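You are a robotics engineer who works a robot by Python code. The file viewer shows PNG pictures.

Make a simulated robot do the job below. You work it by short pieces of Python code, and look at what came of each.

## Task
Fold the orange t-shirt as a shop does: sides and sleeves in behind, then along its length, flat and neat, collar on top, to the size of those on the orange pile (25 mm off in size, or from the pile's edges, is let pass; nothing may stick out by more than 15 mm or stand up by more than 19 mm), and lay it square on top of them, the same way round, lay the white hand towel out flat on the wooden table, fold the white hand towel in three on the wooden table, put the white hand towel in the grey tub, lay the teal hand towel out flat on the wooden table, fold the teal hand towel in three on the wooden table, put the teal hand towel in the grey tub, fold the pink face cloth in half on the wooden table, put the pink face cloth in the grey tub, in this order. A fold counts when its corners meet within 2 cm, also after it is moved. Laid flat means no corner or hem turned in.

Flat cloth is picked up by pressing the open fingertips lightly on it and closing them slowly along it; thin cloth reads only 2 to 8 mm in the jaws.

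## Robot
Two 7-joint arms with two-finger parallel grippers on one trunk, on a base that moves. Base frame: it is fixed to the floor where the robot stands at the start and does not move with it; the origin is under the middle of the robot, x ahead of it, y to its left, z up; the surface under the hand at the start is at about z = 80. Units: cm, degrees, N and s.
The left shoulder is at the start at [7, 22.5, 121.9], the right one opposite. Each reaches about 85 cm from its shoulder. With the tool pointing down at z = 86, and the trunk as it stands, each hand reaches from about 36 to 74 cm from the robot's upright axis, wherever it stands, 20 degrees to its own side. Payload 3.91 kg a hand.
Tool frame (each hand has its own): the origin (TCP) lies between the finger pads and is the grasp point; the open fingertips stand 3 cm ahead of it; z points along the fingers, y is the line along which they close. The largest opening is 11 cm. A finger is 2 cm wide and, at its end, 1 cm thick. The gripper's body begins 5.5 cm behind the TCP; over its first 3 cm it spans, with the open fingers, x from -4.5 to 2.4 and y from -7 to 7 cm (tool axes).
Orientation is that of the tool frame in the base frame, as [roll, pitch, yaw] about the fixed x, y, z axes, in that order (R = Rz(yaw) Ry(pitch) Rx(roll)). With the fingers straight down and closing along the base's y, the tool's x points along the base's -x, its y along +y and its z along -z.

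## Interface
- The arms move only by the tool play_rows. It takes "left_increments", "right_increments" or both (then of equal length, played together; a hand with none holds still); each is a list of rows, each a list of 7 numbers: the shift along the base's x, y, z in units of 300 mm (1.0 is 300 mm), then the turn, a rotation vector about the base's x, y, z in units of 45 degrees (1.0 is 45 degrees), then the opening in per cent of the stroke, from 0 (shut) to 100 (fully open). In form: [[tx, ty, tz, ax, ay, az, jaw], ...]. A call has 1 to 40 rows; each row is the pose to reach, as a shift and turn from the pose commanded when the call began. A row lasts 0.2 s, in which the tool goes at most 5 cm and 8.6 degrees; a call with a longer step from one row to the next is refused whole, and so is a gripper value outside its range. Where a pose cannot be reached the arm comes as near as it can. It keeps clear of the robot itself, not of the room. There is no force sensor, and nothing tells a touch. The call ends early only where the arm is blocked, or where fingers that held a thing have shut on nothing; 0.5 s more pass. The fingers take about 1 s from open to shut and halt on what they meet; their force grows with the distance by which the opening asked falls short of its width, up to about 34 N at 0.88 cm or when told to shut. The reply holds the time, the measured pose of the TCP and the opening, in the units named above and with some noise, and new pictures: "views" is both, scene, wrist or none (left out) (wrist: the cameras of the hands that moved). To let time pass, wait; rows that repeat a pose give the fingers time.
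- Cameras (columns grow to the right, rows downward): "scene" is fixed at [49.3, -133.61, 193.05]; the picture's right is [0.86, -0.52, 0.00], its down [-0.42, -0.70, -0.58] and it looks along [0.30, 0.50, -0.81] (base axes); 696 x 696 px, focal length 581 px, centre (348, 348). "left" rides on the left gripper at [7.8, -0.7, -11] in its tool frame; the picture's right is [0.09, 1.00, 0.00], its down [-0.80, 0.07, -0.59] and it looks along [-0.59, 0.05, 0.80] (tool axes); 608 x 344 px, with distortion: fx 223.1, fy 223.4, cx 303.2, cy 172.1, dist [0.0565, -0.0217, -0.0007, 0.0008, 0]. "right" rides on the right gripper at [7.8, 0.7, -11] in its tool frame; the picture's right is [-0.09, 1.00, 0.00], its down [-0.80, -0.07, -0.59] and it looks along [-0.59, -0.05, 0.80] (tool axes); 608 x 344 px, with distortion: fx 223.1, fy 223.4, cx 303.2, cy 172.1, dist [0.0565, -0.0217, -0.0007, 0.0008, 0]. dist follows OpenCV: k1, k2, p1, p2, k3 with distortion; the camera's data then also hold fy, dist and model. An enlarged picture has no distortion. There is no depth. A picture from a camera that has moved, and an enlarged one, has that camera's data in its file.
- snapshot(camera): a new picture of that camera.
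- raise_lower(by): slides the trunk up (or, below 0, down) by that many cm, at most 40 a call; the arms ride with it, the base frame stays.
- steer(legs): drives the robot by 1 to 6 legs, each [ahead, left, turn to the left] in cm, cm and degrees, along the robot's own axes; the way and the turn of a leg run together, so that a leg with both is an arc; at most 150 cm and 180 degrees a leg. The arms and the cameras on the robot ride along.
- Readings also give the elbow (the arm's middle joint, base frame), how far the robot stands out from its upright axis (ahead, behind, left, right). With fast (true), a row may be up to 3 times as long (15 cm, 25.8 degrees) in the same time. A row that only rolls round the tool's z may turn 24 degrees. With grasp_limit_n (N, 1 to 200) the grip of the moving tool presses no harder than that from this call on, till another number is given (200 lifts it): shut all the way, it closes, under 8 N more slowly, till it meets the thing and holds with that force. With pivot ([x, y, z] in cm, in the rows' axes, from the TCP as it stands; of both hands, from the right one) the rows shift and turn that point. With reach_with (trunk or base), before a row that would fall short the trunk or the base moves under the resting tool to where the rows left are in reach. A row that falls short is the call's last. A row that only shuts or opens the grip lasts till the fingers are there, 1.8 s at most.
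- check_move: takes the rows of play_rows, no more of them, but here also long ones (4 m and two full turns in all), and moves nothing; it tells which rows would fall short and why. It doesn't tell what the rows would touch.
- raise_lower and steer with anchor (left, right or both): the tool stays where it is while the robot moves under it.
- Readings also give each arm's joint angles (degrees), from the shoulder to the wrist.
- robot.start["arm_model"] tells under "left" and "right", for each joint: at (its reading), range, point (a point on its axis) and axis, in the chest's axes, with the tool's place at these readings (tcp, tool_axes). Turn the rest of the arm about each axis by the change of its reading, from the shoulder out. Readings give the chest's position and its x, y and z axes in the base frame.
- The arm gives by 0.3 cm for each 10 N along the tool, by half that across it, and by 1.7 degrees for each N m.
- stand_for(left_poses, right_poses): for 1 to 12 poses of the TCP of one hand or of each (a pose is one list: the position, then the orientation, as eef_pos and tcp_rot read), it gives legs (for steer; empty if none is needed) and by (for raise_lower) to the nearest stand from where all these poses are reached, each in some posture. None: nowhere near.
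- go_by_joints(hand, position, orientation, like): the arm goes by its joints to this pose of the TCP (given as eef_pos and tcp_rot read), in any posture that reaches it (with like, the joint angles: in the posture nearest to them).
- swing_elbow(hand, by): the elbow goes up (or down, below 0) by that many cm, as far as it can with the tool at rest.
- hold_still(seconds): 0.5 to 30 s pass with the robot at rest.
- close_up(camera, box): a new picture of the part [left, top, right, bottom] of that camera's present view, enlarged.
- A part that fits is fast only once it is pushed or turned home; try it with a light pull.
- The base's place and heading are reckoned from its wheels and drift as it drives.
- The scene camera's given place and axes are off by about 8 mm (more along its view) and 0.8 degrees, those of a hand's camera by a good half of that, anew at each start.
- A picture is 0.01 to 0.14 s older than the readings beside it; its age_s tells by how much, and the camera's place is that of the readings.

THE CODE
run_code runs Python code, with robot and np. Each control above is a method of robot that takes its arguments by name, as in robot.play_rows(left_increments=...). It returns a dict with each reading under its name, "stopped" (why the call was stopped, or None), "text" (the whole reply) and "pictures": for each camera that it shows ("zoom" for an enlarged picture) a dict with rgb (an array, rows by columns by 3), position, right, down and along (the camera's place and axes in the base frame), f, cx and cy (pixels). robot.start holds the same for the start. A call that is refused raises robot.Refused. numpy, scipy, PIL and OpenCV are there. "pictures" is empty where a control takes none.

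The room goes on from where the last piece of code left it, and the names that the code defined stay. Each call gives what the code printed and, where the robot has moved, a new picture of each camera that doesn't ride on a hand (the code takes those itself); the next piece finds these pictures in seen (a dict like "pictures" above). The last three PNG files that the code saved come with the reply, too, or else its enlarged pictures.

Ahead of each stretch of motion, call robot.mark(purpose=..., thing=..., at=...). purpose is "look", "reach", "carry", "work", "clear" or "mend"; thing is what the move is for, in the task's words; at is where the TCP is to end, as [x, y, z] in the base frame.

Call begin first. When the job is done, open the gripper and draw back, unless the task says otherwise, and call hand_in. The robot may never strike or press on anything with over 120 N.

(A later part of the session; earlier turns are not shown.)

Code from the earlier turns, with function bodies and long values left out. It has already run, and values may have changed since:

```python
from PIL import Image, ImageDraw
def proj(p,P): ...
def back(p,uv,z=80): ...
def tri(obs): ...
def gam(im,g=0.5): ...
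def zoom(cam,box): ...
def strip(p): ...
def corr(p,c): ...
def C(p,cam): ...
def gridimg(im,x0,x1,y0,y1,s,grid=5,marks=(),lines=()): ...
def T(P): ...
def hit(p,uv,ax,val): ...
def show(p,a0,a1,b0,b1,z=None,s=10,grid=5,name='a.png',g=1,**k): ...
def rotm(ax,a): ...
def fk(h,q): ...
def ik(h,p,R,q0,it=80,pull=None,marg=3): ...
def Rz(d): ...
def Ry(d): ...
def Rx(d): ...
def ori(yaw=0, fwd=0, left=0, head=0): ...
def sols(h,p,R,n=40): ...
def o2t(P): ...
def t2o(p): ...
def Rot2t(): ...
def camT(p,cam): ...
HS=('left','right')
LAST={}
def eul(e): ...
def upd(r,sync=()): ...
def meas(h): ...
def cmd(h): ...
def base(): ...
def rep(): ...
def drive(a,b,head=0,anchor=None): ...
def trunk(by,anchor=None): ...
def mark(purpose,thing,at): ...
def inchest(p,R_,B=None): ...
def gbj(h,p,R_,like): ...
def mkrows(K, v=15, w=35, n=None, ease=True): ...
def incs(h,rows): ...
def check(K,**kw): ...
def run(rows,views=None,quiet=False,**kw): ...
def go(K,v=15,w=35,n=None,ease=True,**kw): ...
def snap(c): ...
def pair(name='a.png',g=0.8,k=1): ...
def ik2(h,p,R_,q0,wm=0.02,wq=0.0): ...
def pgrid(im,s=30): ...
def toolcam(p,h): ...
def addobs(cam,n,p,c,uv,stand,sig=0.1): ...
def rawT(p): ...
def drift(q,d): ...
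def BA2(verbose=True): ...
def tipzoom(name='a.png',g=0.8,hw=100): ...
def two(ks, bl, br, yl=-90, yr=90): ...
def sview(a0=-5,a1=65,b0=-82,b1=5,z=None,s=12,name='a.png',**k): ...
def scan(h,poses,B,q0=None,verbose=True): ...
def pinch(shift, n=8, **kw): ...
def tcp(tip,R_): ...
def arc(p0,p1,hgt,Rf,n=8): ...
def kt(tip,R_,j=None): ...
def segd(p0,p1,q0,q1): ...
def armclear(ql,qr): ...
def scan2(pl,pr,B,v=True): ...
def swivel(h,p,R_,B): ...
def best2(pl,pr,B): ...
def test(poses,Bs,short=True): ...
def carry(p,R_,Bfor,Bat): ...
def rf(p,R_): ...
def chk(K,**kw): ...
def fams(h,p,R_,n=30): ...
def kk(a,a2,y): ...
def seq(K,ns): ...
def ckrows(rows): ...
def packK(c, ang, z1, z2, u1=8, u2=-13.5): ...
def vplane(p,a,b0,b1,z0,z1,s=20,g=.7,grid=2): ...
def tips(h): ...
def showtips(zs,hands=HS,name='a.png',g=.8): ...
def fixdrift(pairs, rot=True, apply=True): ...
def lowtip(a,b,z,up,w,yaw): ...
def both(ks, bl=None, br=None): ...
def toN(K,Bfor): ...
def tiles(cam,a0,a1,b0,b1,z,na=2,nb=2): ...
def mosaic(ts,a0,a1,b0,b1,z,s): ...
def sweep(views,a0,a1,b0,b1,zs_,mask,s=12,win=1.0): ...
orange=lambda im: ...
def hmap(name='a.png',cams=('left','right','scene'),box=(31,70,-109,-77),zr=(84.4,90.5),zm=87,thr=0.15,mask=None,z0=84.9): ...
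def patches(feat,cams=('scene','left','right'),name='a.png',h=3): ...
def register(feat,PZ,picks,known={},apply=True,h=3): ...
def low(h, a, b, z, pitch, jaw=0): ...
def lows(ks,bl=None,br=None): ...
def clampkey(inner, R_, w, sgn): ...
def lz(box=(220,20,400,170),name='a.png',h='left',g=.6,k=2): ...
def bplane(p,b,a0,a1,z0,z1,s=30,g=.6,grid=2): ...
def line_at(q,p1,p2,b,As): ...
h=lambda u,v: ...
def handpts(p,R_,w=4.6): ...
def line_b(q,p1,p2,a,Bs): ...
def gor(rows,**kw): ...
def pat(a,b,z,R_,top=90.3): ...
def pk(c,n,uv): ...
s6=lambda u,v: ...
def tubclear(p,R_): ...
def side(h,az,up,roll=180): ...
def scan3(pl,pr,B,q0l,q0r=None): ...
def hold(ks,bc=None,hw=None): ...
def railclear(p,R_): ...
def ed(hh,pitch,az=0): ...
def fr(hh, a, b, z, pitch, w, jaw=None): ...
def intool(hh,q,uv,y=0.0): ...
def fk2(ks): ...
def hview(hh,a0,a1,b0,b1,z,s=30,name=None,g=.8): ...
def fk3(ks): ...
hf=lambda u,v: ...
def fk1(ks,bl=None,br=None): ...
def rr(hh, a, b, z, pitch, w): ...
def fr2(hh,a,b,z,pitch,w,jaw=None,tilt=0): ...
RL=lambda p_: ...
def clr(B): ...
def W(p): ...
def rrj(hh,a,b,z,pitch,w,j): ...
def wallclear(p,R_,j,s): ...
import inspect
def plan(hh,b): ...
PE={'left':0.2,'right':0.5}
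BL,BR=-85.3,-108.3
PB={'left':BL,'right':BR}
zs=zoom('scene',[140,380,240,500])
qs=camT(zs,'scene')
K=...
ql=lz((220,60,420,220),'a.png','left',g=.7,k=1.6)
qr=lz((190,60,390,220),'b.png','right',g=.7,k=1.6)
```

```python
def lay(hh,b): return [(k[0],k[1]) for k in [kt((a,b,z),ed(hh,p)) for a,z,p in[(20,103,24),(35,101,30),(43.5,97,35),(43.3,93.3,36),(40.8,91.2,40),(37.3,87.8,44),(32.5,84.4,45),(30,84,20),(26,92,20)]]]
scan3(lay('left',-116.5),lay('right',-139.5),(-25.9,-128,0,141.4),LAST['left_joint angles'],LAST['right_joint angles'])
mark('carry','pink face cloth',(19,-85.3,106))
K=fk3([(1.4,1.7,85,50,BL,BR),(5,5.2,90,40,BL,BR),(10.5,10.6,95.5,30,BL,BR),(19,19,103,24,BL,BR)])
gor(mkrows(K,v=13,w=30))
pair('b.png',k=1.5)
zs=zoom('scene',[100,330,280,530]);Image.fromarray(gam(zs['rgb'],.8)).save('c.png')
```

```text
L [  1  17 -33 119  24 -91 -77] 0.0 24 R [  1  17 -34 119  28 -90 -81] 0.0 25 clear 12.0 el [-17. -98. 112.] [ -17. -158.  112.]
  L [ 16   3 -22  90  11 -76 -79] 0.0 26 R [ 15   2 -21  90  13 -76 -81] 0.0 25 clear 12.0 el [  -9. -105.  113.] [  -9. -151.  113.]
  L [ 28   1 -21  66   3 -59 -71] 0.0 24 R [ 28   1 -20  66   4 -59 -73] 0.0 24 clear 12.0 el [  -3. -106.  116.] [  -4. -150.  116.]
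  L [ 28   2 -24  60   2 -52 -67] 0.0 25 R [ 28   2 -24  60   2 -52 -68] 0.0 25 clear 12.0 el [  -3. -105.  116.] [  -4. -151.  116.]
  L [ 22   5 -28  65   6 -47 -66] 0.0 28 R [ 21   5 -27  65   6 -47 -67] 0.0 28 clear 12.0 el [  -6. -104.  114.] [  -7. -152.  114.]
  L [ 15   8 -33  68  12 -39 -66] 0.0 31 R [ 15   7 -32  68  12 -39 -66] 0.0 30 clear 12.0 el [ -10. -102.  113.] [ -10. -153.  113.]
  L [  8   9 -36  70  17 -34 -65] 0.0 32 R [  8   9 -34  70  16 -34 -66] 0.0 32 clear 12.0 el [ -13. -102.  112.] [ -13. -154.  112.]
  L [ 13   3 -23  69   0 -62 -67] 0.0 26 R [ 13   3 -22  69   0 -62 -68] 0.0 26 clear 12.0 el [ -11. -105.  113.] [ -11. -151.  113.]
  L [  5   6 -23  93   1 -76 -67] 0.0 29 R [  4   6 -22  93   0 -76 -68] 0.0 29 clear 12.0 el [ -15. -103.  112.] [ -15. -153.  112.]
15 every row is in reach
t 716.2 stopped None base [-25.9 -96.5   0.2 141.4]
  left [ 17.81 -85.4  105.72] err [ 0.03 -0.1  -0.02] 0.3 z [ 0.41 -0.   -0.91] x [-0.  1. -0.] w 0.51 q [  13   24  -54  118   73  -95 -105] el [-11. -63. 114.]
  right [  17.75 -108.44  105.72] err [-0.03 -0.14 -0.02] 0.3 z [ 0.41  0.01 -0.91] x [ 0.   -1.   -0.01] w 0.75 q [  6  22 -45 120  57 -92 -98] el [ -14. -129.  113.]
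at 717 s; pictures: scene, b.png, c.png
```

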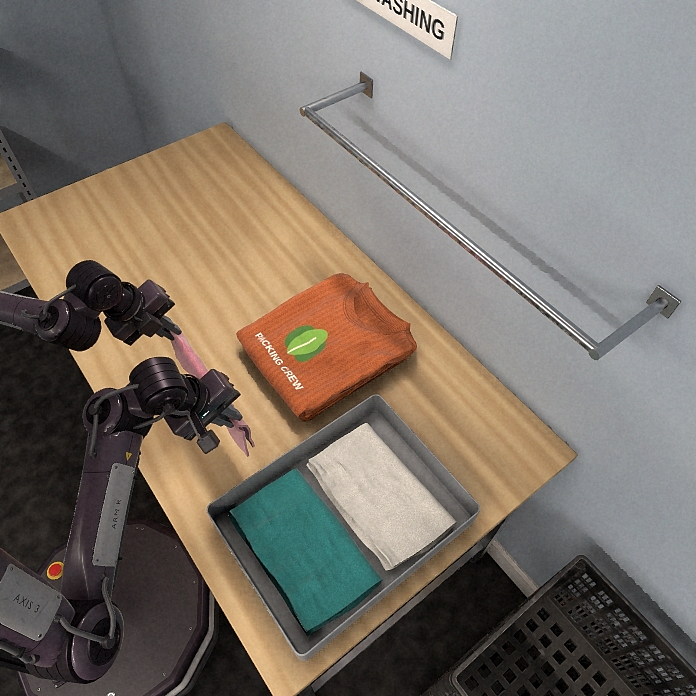

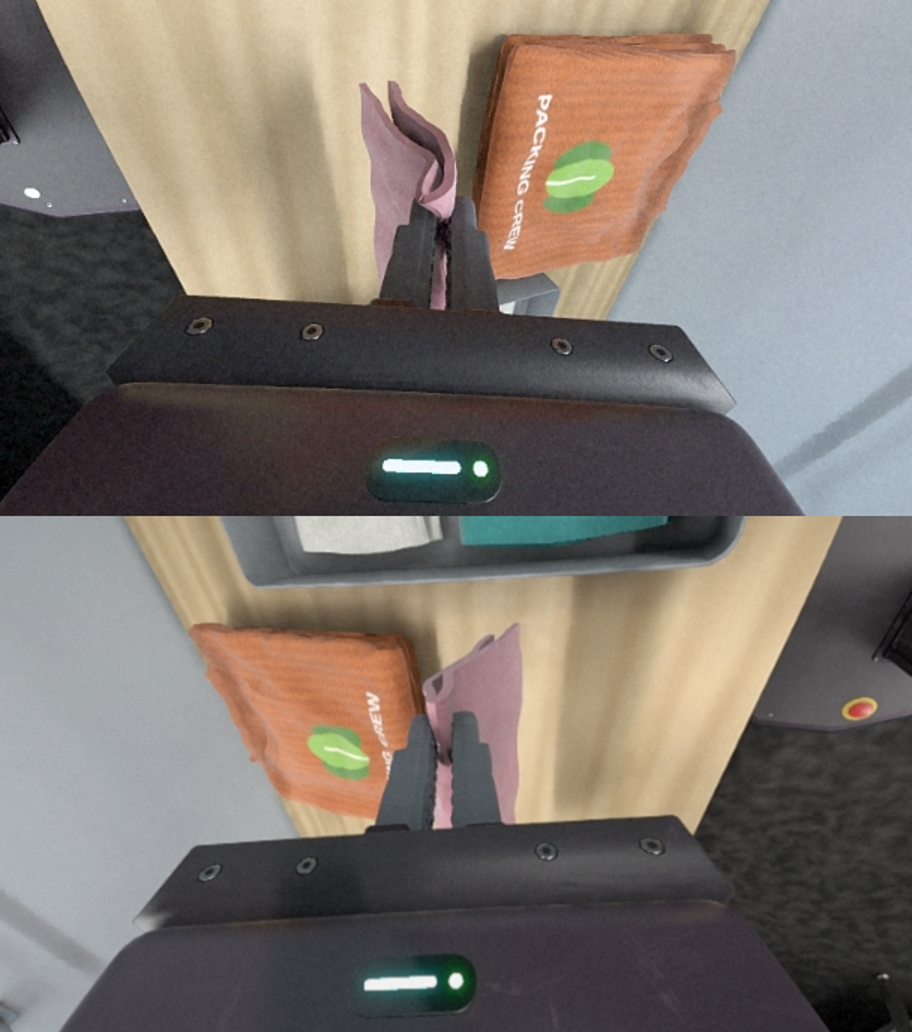

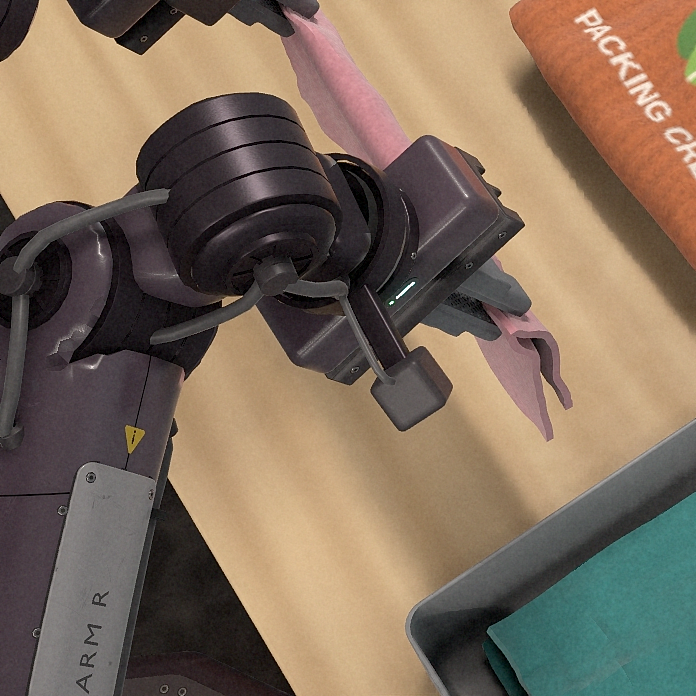

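```python
qs=camT(zs,'scene');qr=camT(snap('right'),'right')
print('bottom layer',tri([(qs,(548,440)),(qr,(345.3,72))]),'top layer',tri([(qs,(570,408)),(qr,(327,78.7))]))
mark('carry','pink face cloth',(17.8,-116.6,105.7))
drive(-25.9,-128.1,0)
A=hview('left',3,53,-122,-106,87.3,s=18);B_=hview('right',3,53,-150,-134,87.3,s=18)
Image.fromarray(np.hstack([np.array(A.convert('RGB')),np.array(B_.convert('RGB'))])).save('c.png')
pair('b.png',k=1.5)
```

```text
bottom layer (array([  18.50962242, -110.45937665,   91.68889215]), [0.11, 0.11]) top layer (array([  20.2769617 , -109.93490324,   92.36510323]), [0.01, 0.01])
t 719.5 stopped None base [ -25.9 -128.1   -0.1  141.4]
  left [  17.68 -116.59  105.69] err [0. 0. 0.] 0.0 z [ 0.41 -0.   -0.91] x [0. 1. 0.] w 0.51 q [  14   24  -55  118   73  -95 -104] el [-11. -94. 114.]
  right [  17.65 -139.59  105.75] err [0. 0. 0.] 0.0 z [ 0.41  0.   -0.91] x [ 0. -1. -0.] w 0.75 q [  6  22 -45 120  57 -92 -98] el [ -15. -160.  113.]
at 720 s; pictures: scene, c.png, b.png
```

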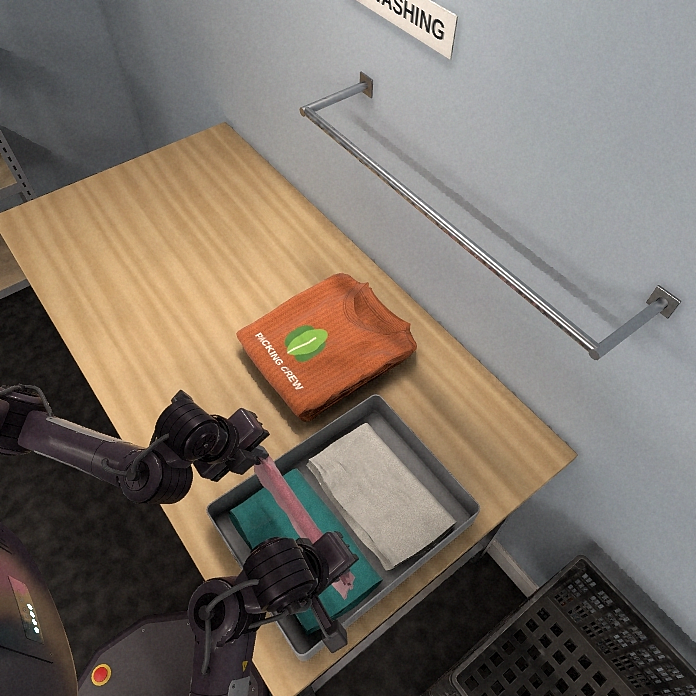

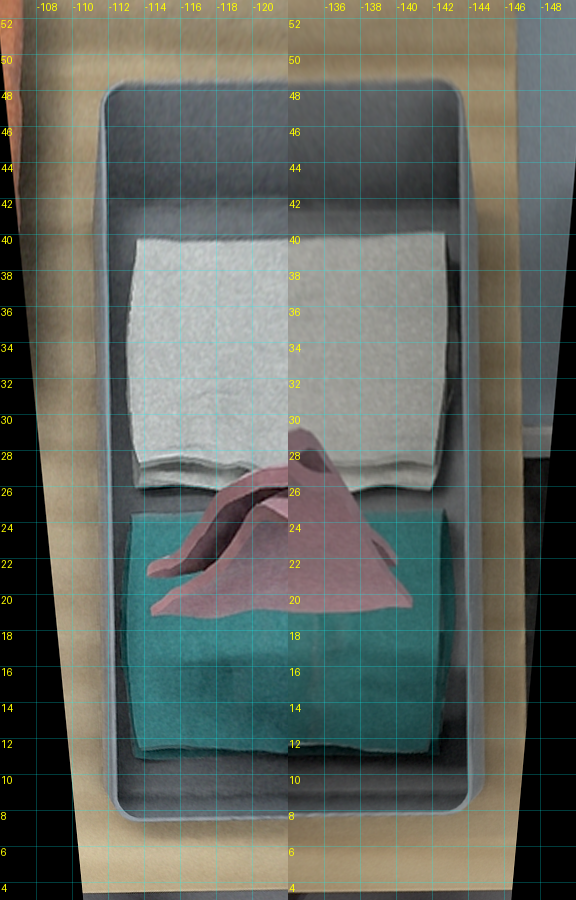

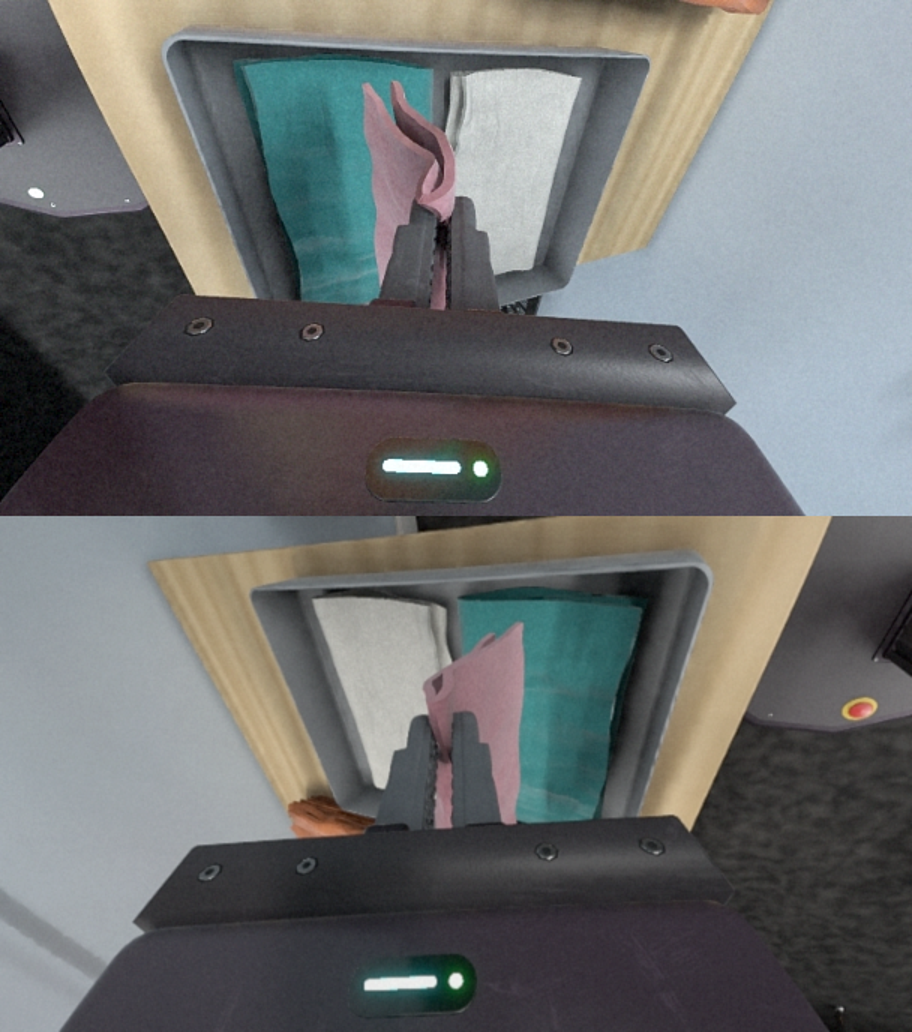

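```python
BL,BR=-116.65,-139.6
mark('carry','pink face cloth',(31,-116.6,87.2))
K=fk3([(a,a+.3,z,p,BL,BR) for a,z,p in[(33,101.5,29),(41.8,98,33),(43.6,94.6,35),(41.6,91.7,39),(37.9,88.2,43),(34.8,85.9,45),(33.0,84.8,45)]])
rows=mkrows(K,v=11,w=25)
gor(rows)
ql=lz((200,40,420,220),'a.png','left',g=.9,k=1.8)
qr=lz((190,40,410,220),'b.png','right',g=.9,k=1.8)
sview(20,52,-146,-108,z=82.4,s=24,name='c.png',grid=2)
```

```text
22 every row is in reach
t 727.0 stopped None base [ -26.  -127.8   -0.2  141.4]
  left [  30.85 -116.76   87.02] err [-0.03 -0.11  0.1 ] 0.2 z [ 0.71 -0.   -0.71] x [ 0.  1. -0.] w 0.51 q [  2  -2 -19  72  17 -31 -86] el [ -16. -107.  112.]
  right [  31.14 -139.77   86.91] err [-0.04 -0.17 -0.01] 0.2 z [ 0.71  0.   -0.71] x [ 0. -1. -0.] w 0.75 q [  4   0 -22  72  16 -31 -82] el [ -15. -150.  112.]
at 727 s; pictures: scene, a.png, b.png, c.png
```

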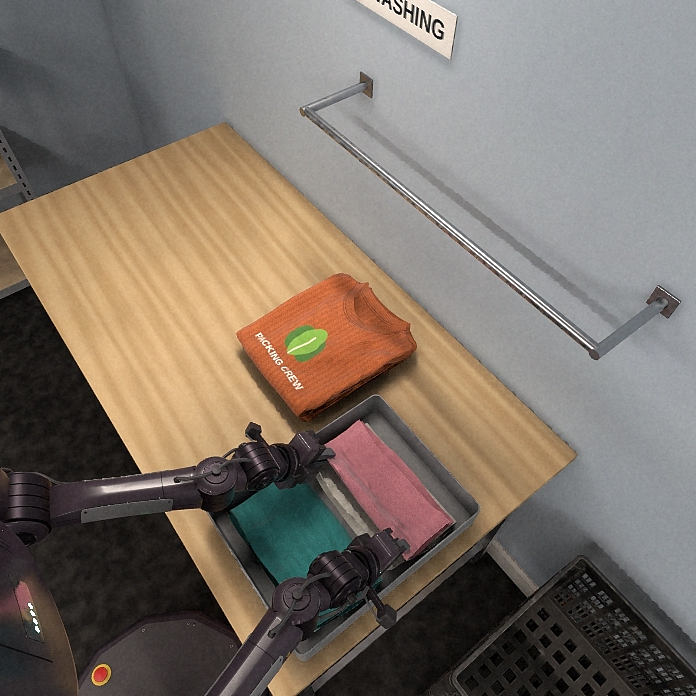

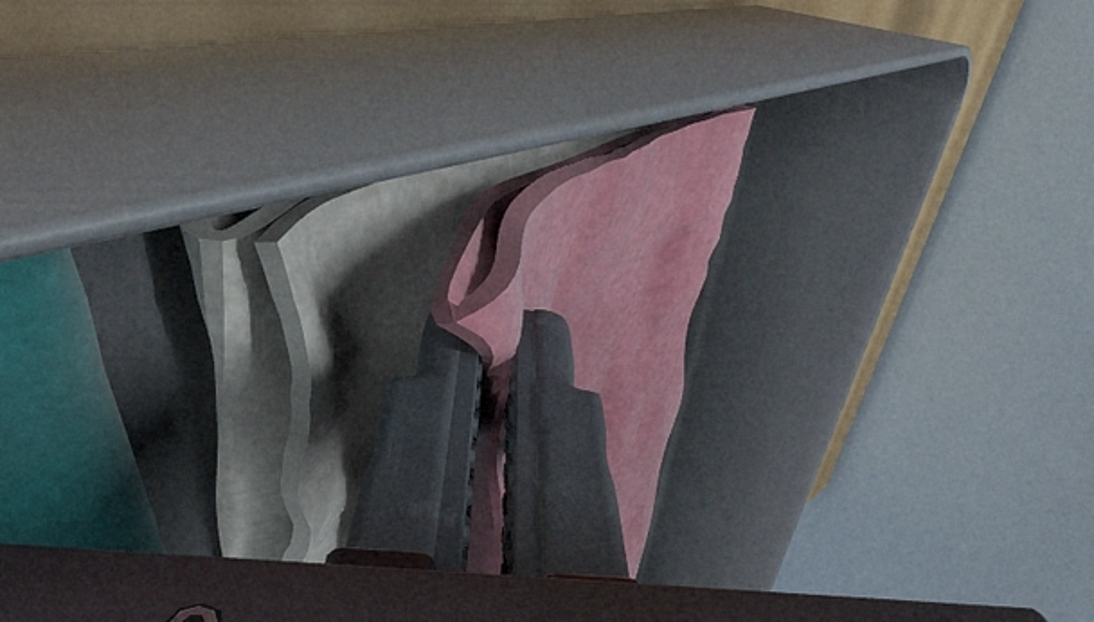

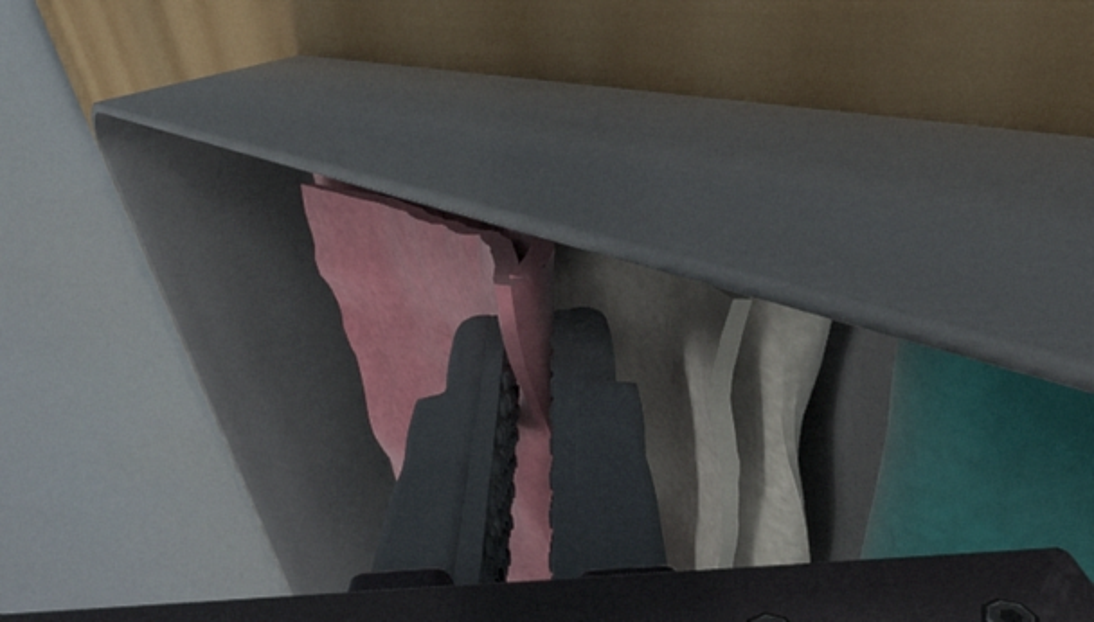

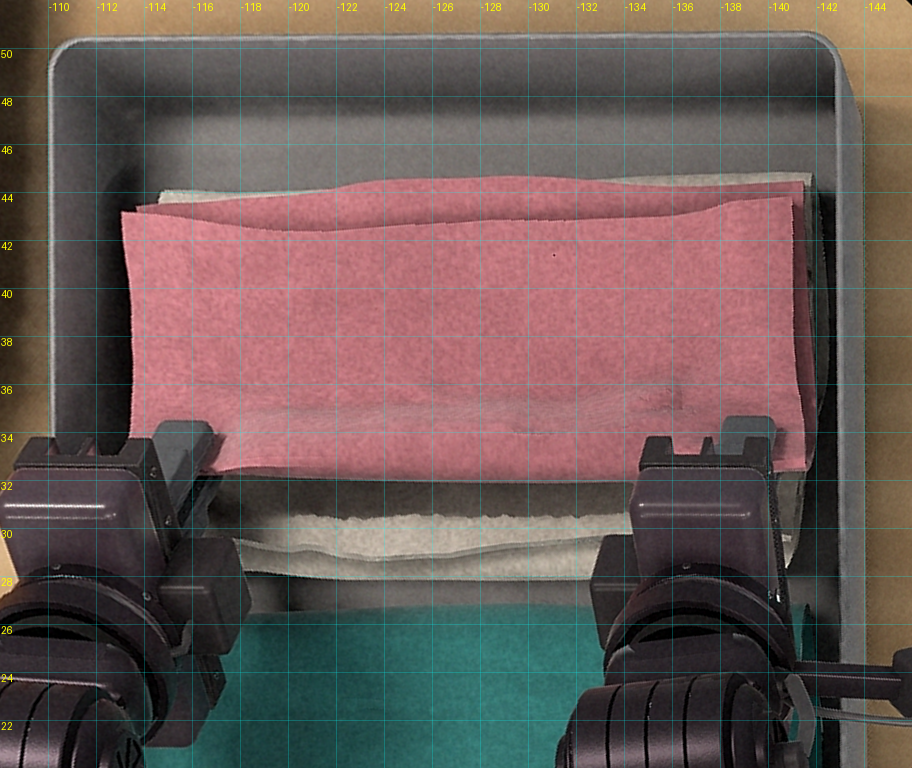

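```python
mark('clear','pink face cloth',(28,-116.6,95))
PB={'left':BL,'right':BR};da={'left':0,'right':.3}
K={hh:[rr(hh,a+da[hh],PB[hh],z,p,w) for a,z,p,w in[(32.3,84.4,43,1.7),(31.4,84.3,39,2.5),(29.6,84.4,31,3.6),(27.8,86.5,26,4.0),(27,91.5,20,4.2)]] for hh in HS}
gor(seq(K,[2,2,3,2,3]))
ql=lz((240,30,440,200),'a.png','left',g=.9,k=2)
qr=lz((170,30,370,200),'b.png','right',g=.9,k=2)
sview(20,52,-146,-108,z=82.4,s=24,name='c.png',grid=2)
```

```text
12 every row is in reach
t 730.3 stopped None base [ -26.  -127.8   -0.2  141.4]
  left [  27.94 -116.74   95.15] err [-0.   -0.09  0.11] 0.3 z [ 0.34 -0.   -0.94] x [ 0.  1. -0.] w 4.32 q [  7  -1 -20  88  22 -75 -91] el [ -13. -107.  112.]
  right [  28.17 -139.7    95.07] err [-0.08 -0.1   0.03] 0.2 z [ 0.35 -0.   -0.94] x [ 0. -1.  0.] w 4.05 q [  8   1 -20  88  15 -75 -84] el [ -13. -150.  112.]
at 730 s; pictures: scene, a.png, b.png, c.png
```

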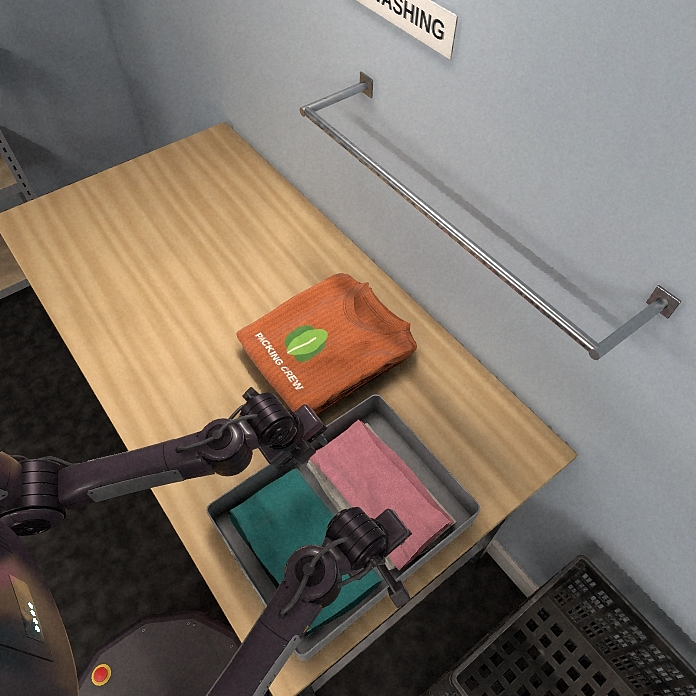

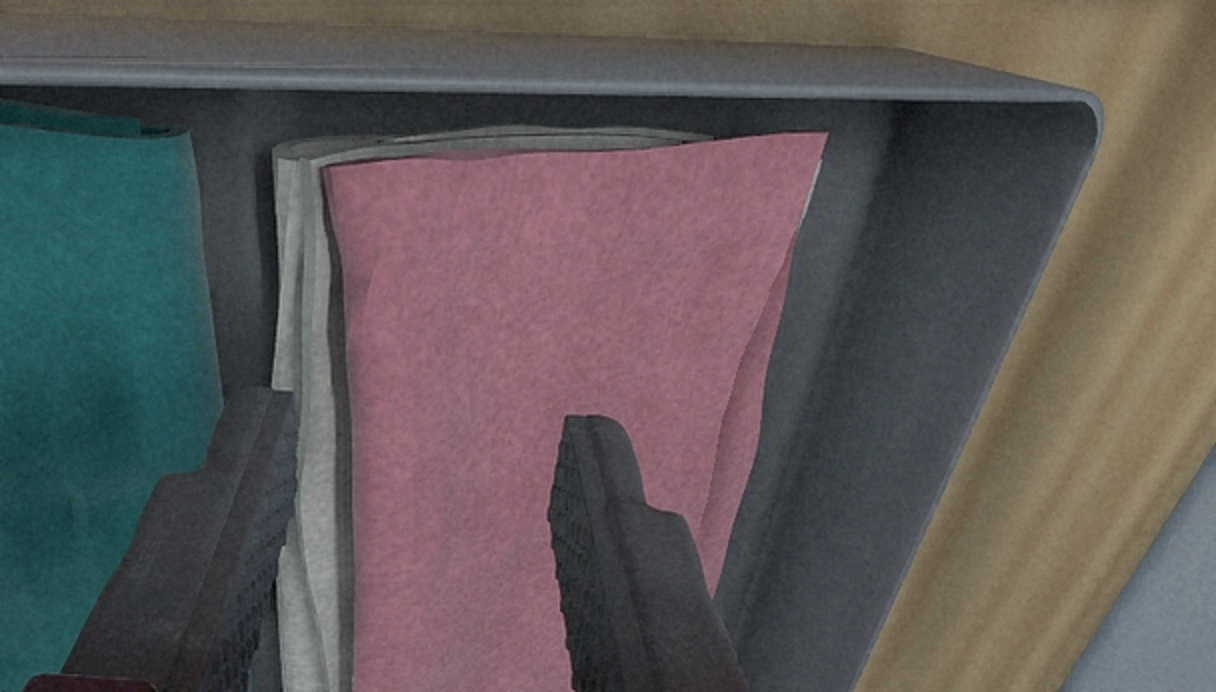

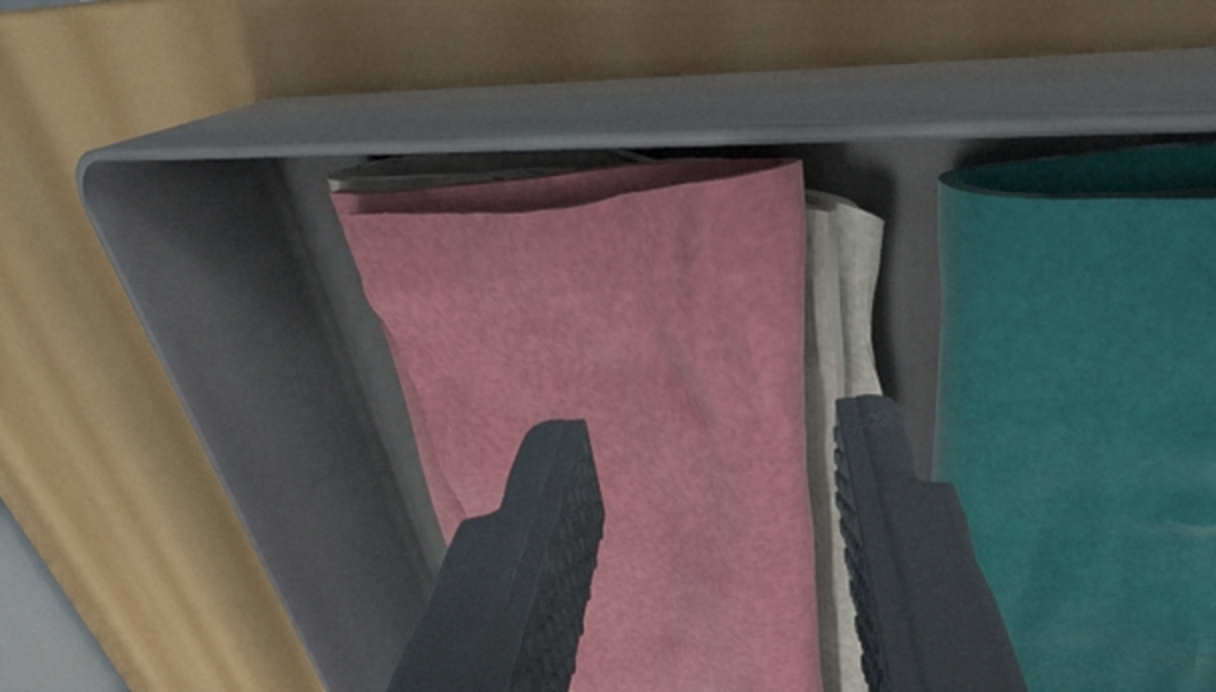

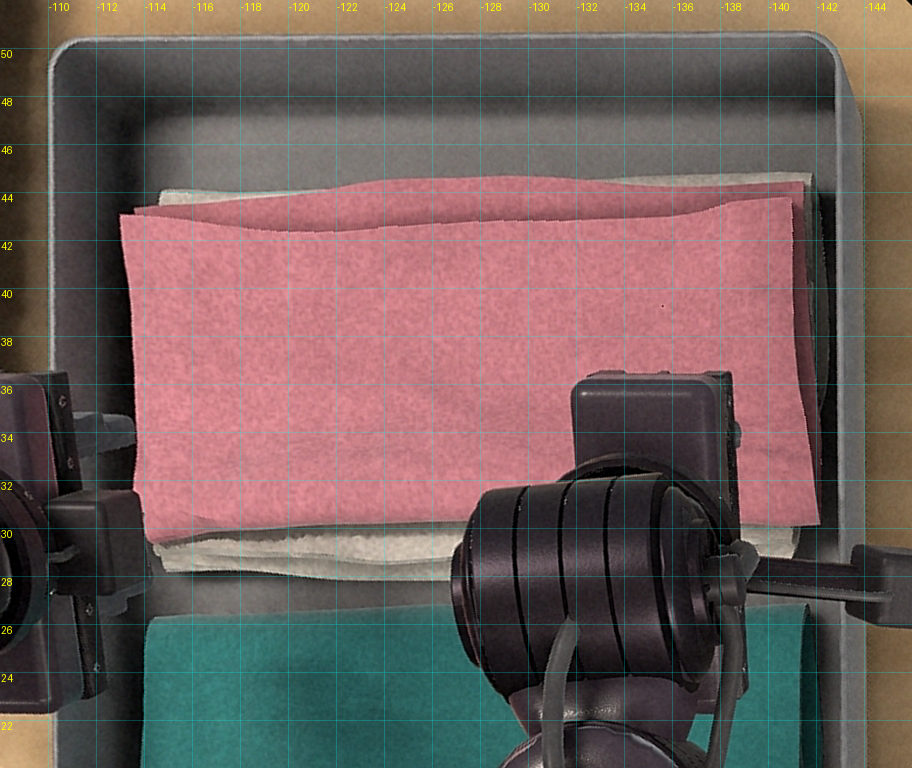

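```python
ql=lz((340,40,410,90),'a.png','left',g=.9,k=2)
qr=lz((195,55,265,105),'b.png','right',g=.9,k=2)
z1=zoom('scene',[340,400,385,445]);q1=camT(z1,'scene');z2=zoom('scene',[430,495,475,540]);q2=camT(z2,'scene')
Image.fromarray(np.hstack([gam(z1['rgb'],.9),gam(z2['rgb'],.9)])).save('c.png')
```

```text
at 730 s; pictures: a.png, b.png, c.png
```

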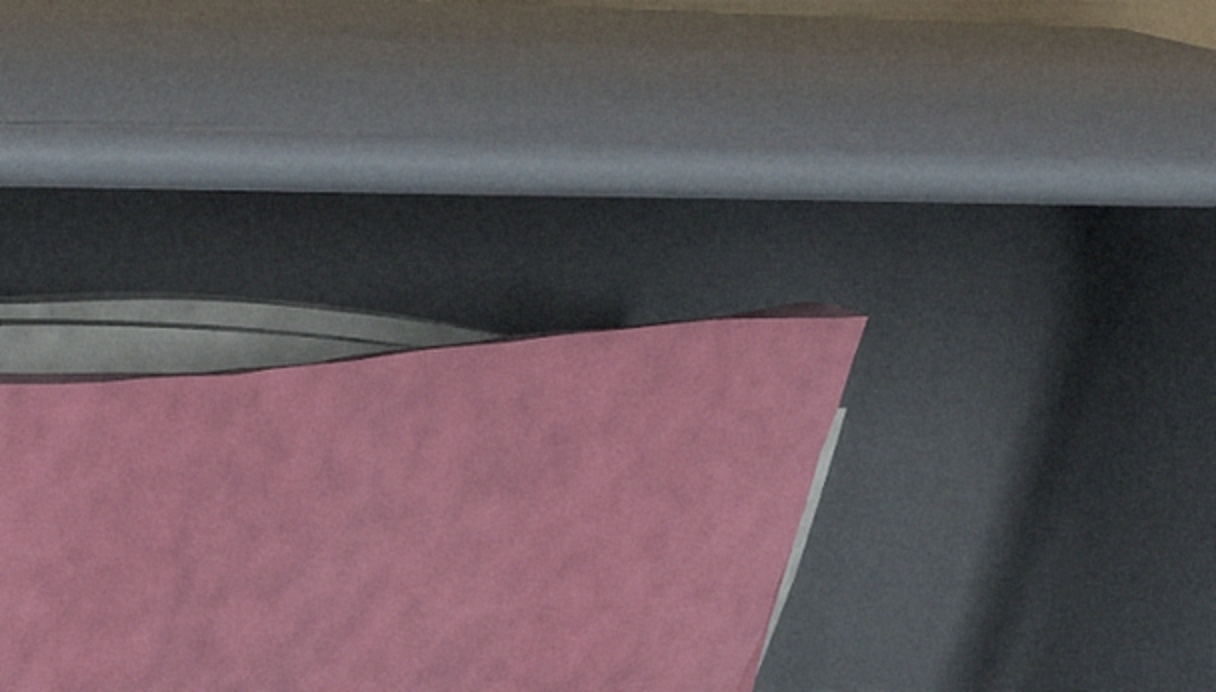

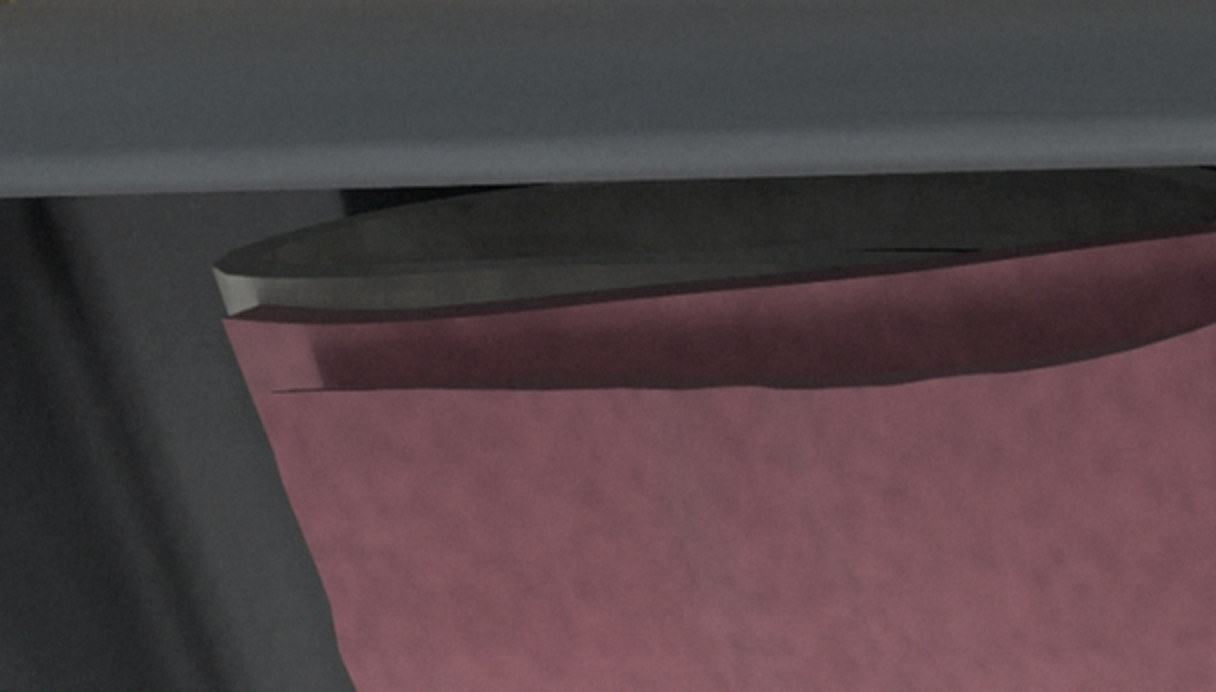

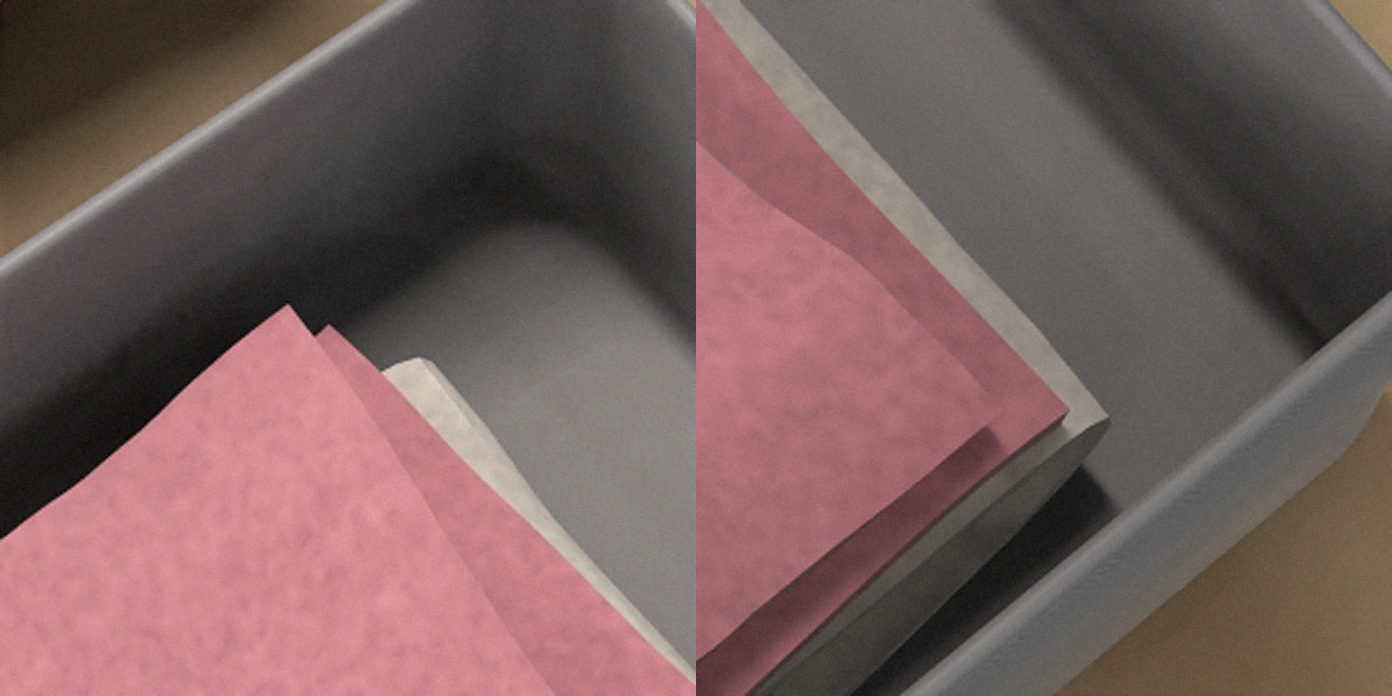

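```python
Lt=tri([(ql,hf(868,317)),(q1,(288,304))]);print('L top',Lt)
for z in(82.3,82.6,82.9,83.2):
    P=back(q1,(329,325),z);print(' L bot at',P.round(2),'in left pic',(2*proj(ql,P)).round(),'gap',np.linalg.norm(P-Lt[0]).round(2))
Rt=tri([(qr,hf(271,393)),(q2,(994-696,419))]);Rb=tri([(qr,hf(222,318)),(q2,(1068-696,408))]);print(Rt,Rb,np.linalg.norm(Rt[0]-Rb[0]))
print('white far left',tri([(ql,hf(846,408)),(q1,(420,357))]))
```

```text
L top (array([  42.77563168, -113.39119907,   83.6468174 ]), [0.17, 0.17])
 L bot at [  43.35 -113.57   82.3 ] in left pic [790. 316.] gap 1.47
 L bot at [  43.24 -113.69   82.6 ] in left pic [798. 340.] gap 1.19
 L bot at [  43.14 -113.81   82.9 ] in left pic [807. 365.] gap 0.93
 L bot at [  43.04 -113.93   83.2 ] in left pic [815. 390.] gap 0.75
(array([  42.99836315, -141.31807285,   84.23371028]), [0.01, 0.01]) (array([  44.14882738, -141.62598516,   83.28687941]), [0.02, 0.02]) 1.5214685853933383
white far left (array([  44.32512308, -114.4327833 ,   81.93675372]), [0.18, 0.18])
at 730 s; pictures: none, as the robot has not moved
```

```python
mark('clear','pink face cloth',(3,-114,102))
K=fk3([(20,20,97,22,-115.5,-140.5,70),(4,4,99.5,28,-114,-142,100)])
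gor(mkrows(K,v=18,w=30))
sview(-2,72,-150,-72,z=82.4,s=13,name='c.png',grid=5)
pair('b.png',k=1.5)
```

```text
10 every row is in reach
t 733.7 stopped None base [ -26.  -127.8   -0.2  141.3]
  left [   2.59 -114.13  102.18] err [-0.   -0.13  0.03] 0.3 z [ 0.46 -0.   -0.89] x [ 0.  1. -0.] w 10.85 q [  26   57 -100  138   52  -77  -46] el [-11. -81. 125.]
  right [   2.59 -142.05  102.11] err [-0.   -0.05 -0.04] 0.2 z [ 0.47 -0.   -0.88] x [-0. -1.  0.] w 10.78 q [  27   59 -100  139   44  -76  -38] el [ -12. -175.  126.]
at 734 s; pictures: scene, c.png, b.png
```

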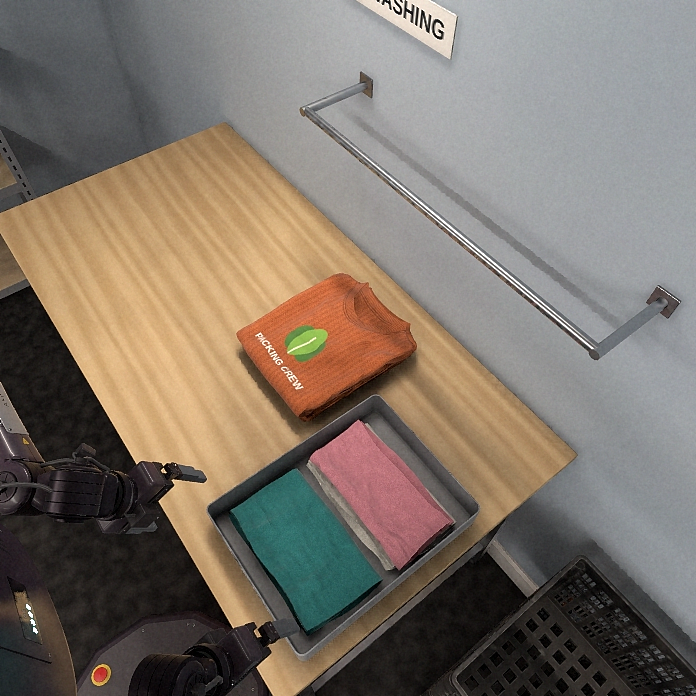

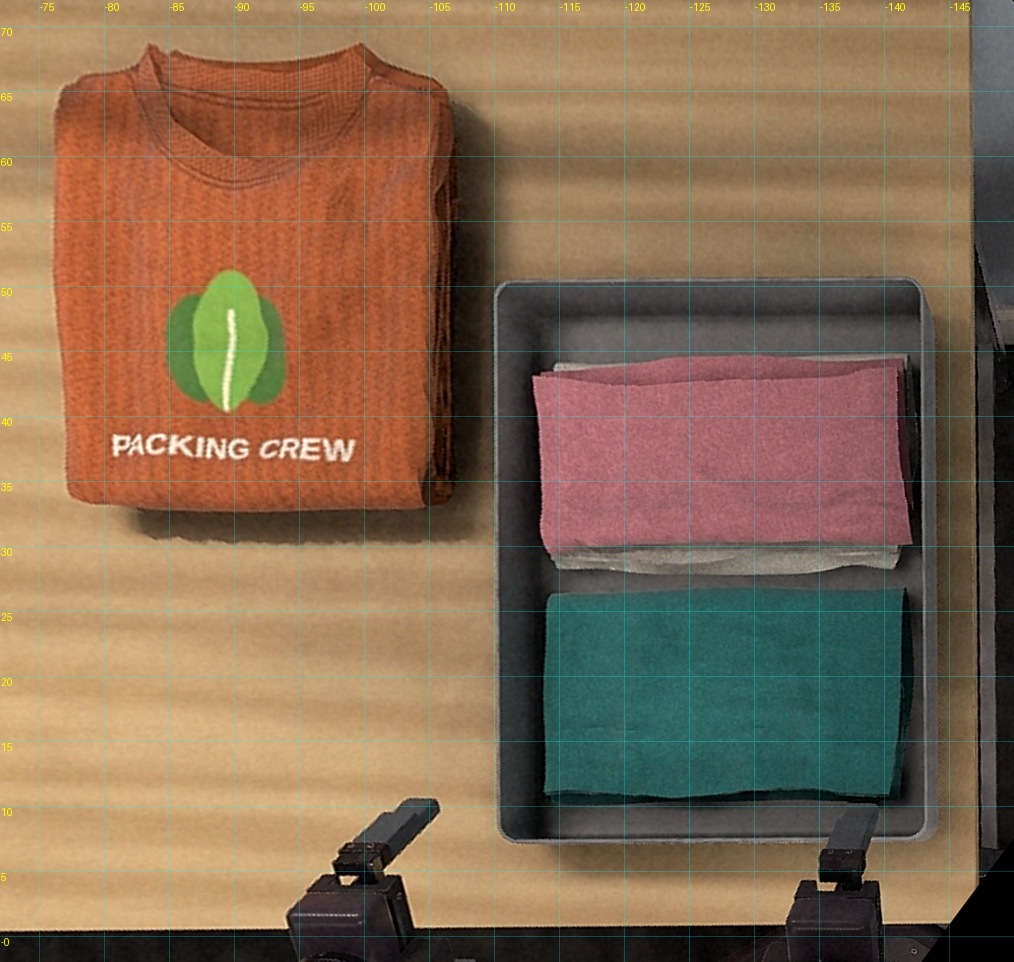

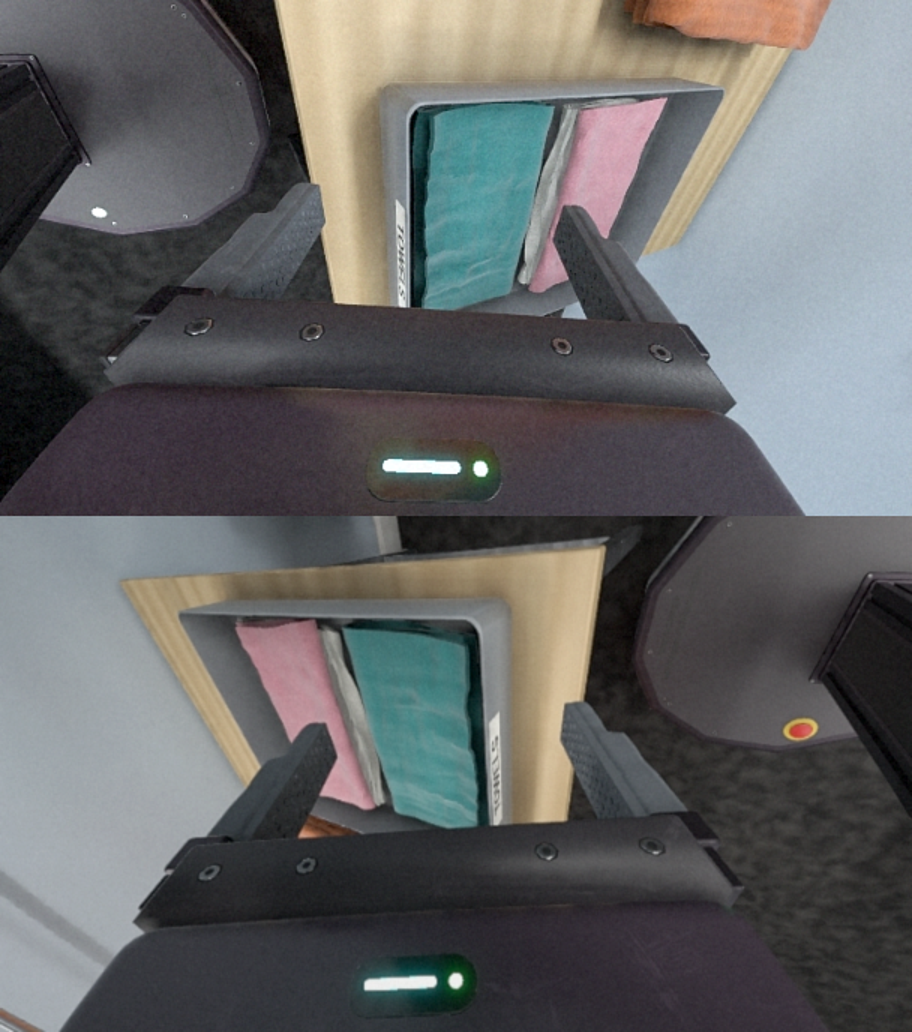

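```python
ql=lz((265,55,395,110),'a.png','left',g=.7,k=2)
qr=lz((200,55,330,110),'b.png','right',g=.7,k=2)
Z=[zoom('scene',bx) for bx in([212,490,252,530],[288,608,328,648],[292,440,332,480],[372,548,412,588])];QS=[camT(z,'scene') for z in Z]
Image.fromarray(np.vstack([np.hstack([gam(Z[0]['rgb'],.6),gam(Z[1]['rgb'],.6)]),np.hstack([gam(Z[2]['rgb'],.9),gam(Z[3]['rgb'],.9)])])).save('c.png')
```

```text
at 734 s; pictures: a.png, b.png, c.png
```

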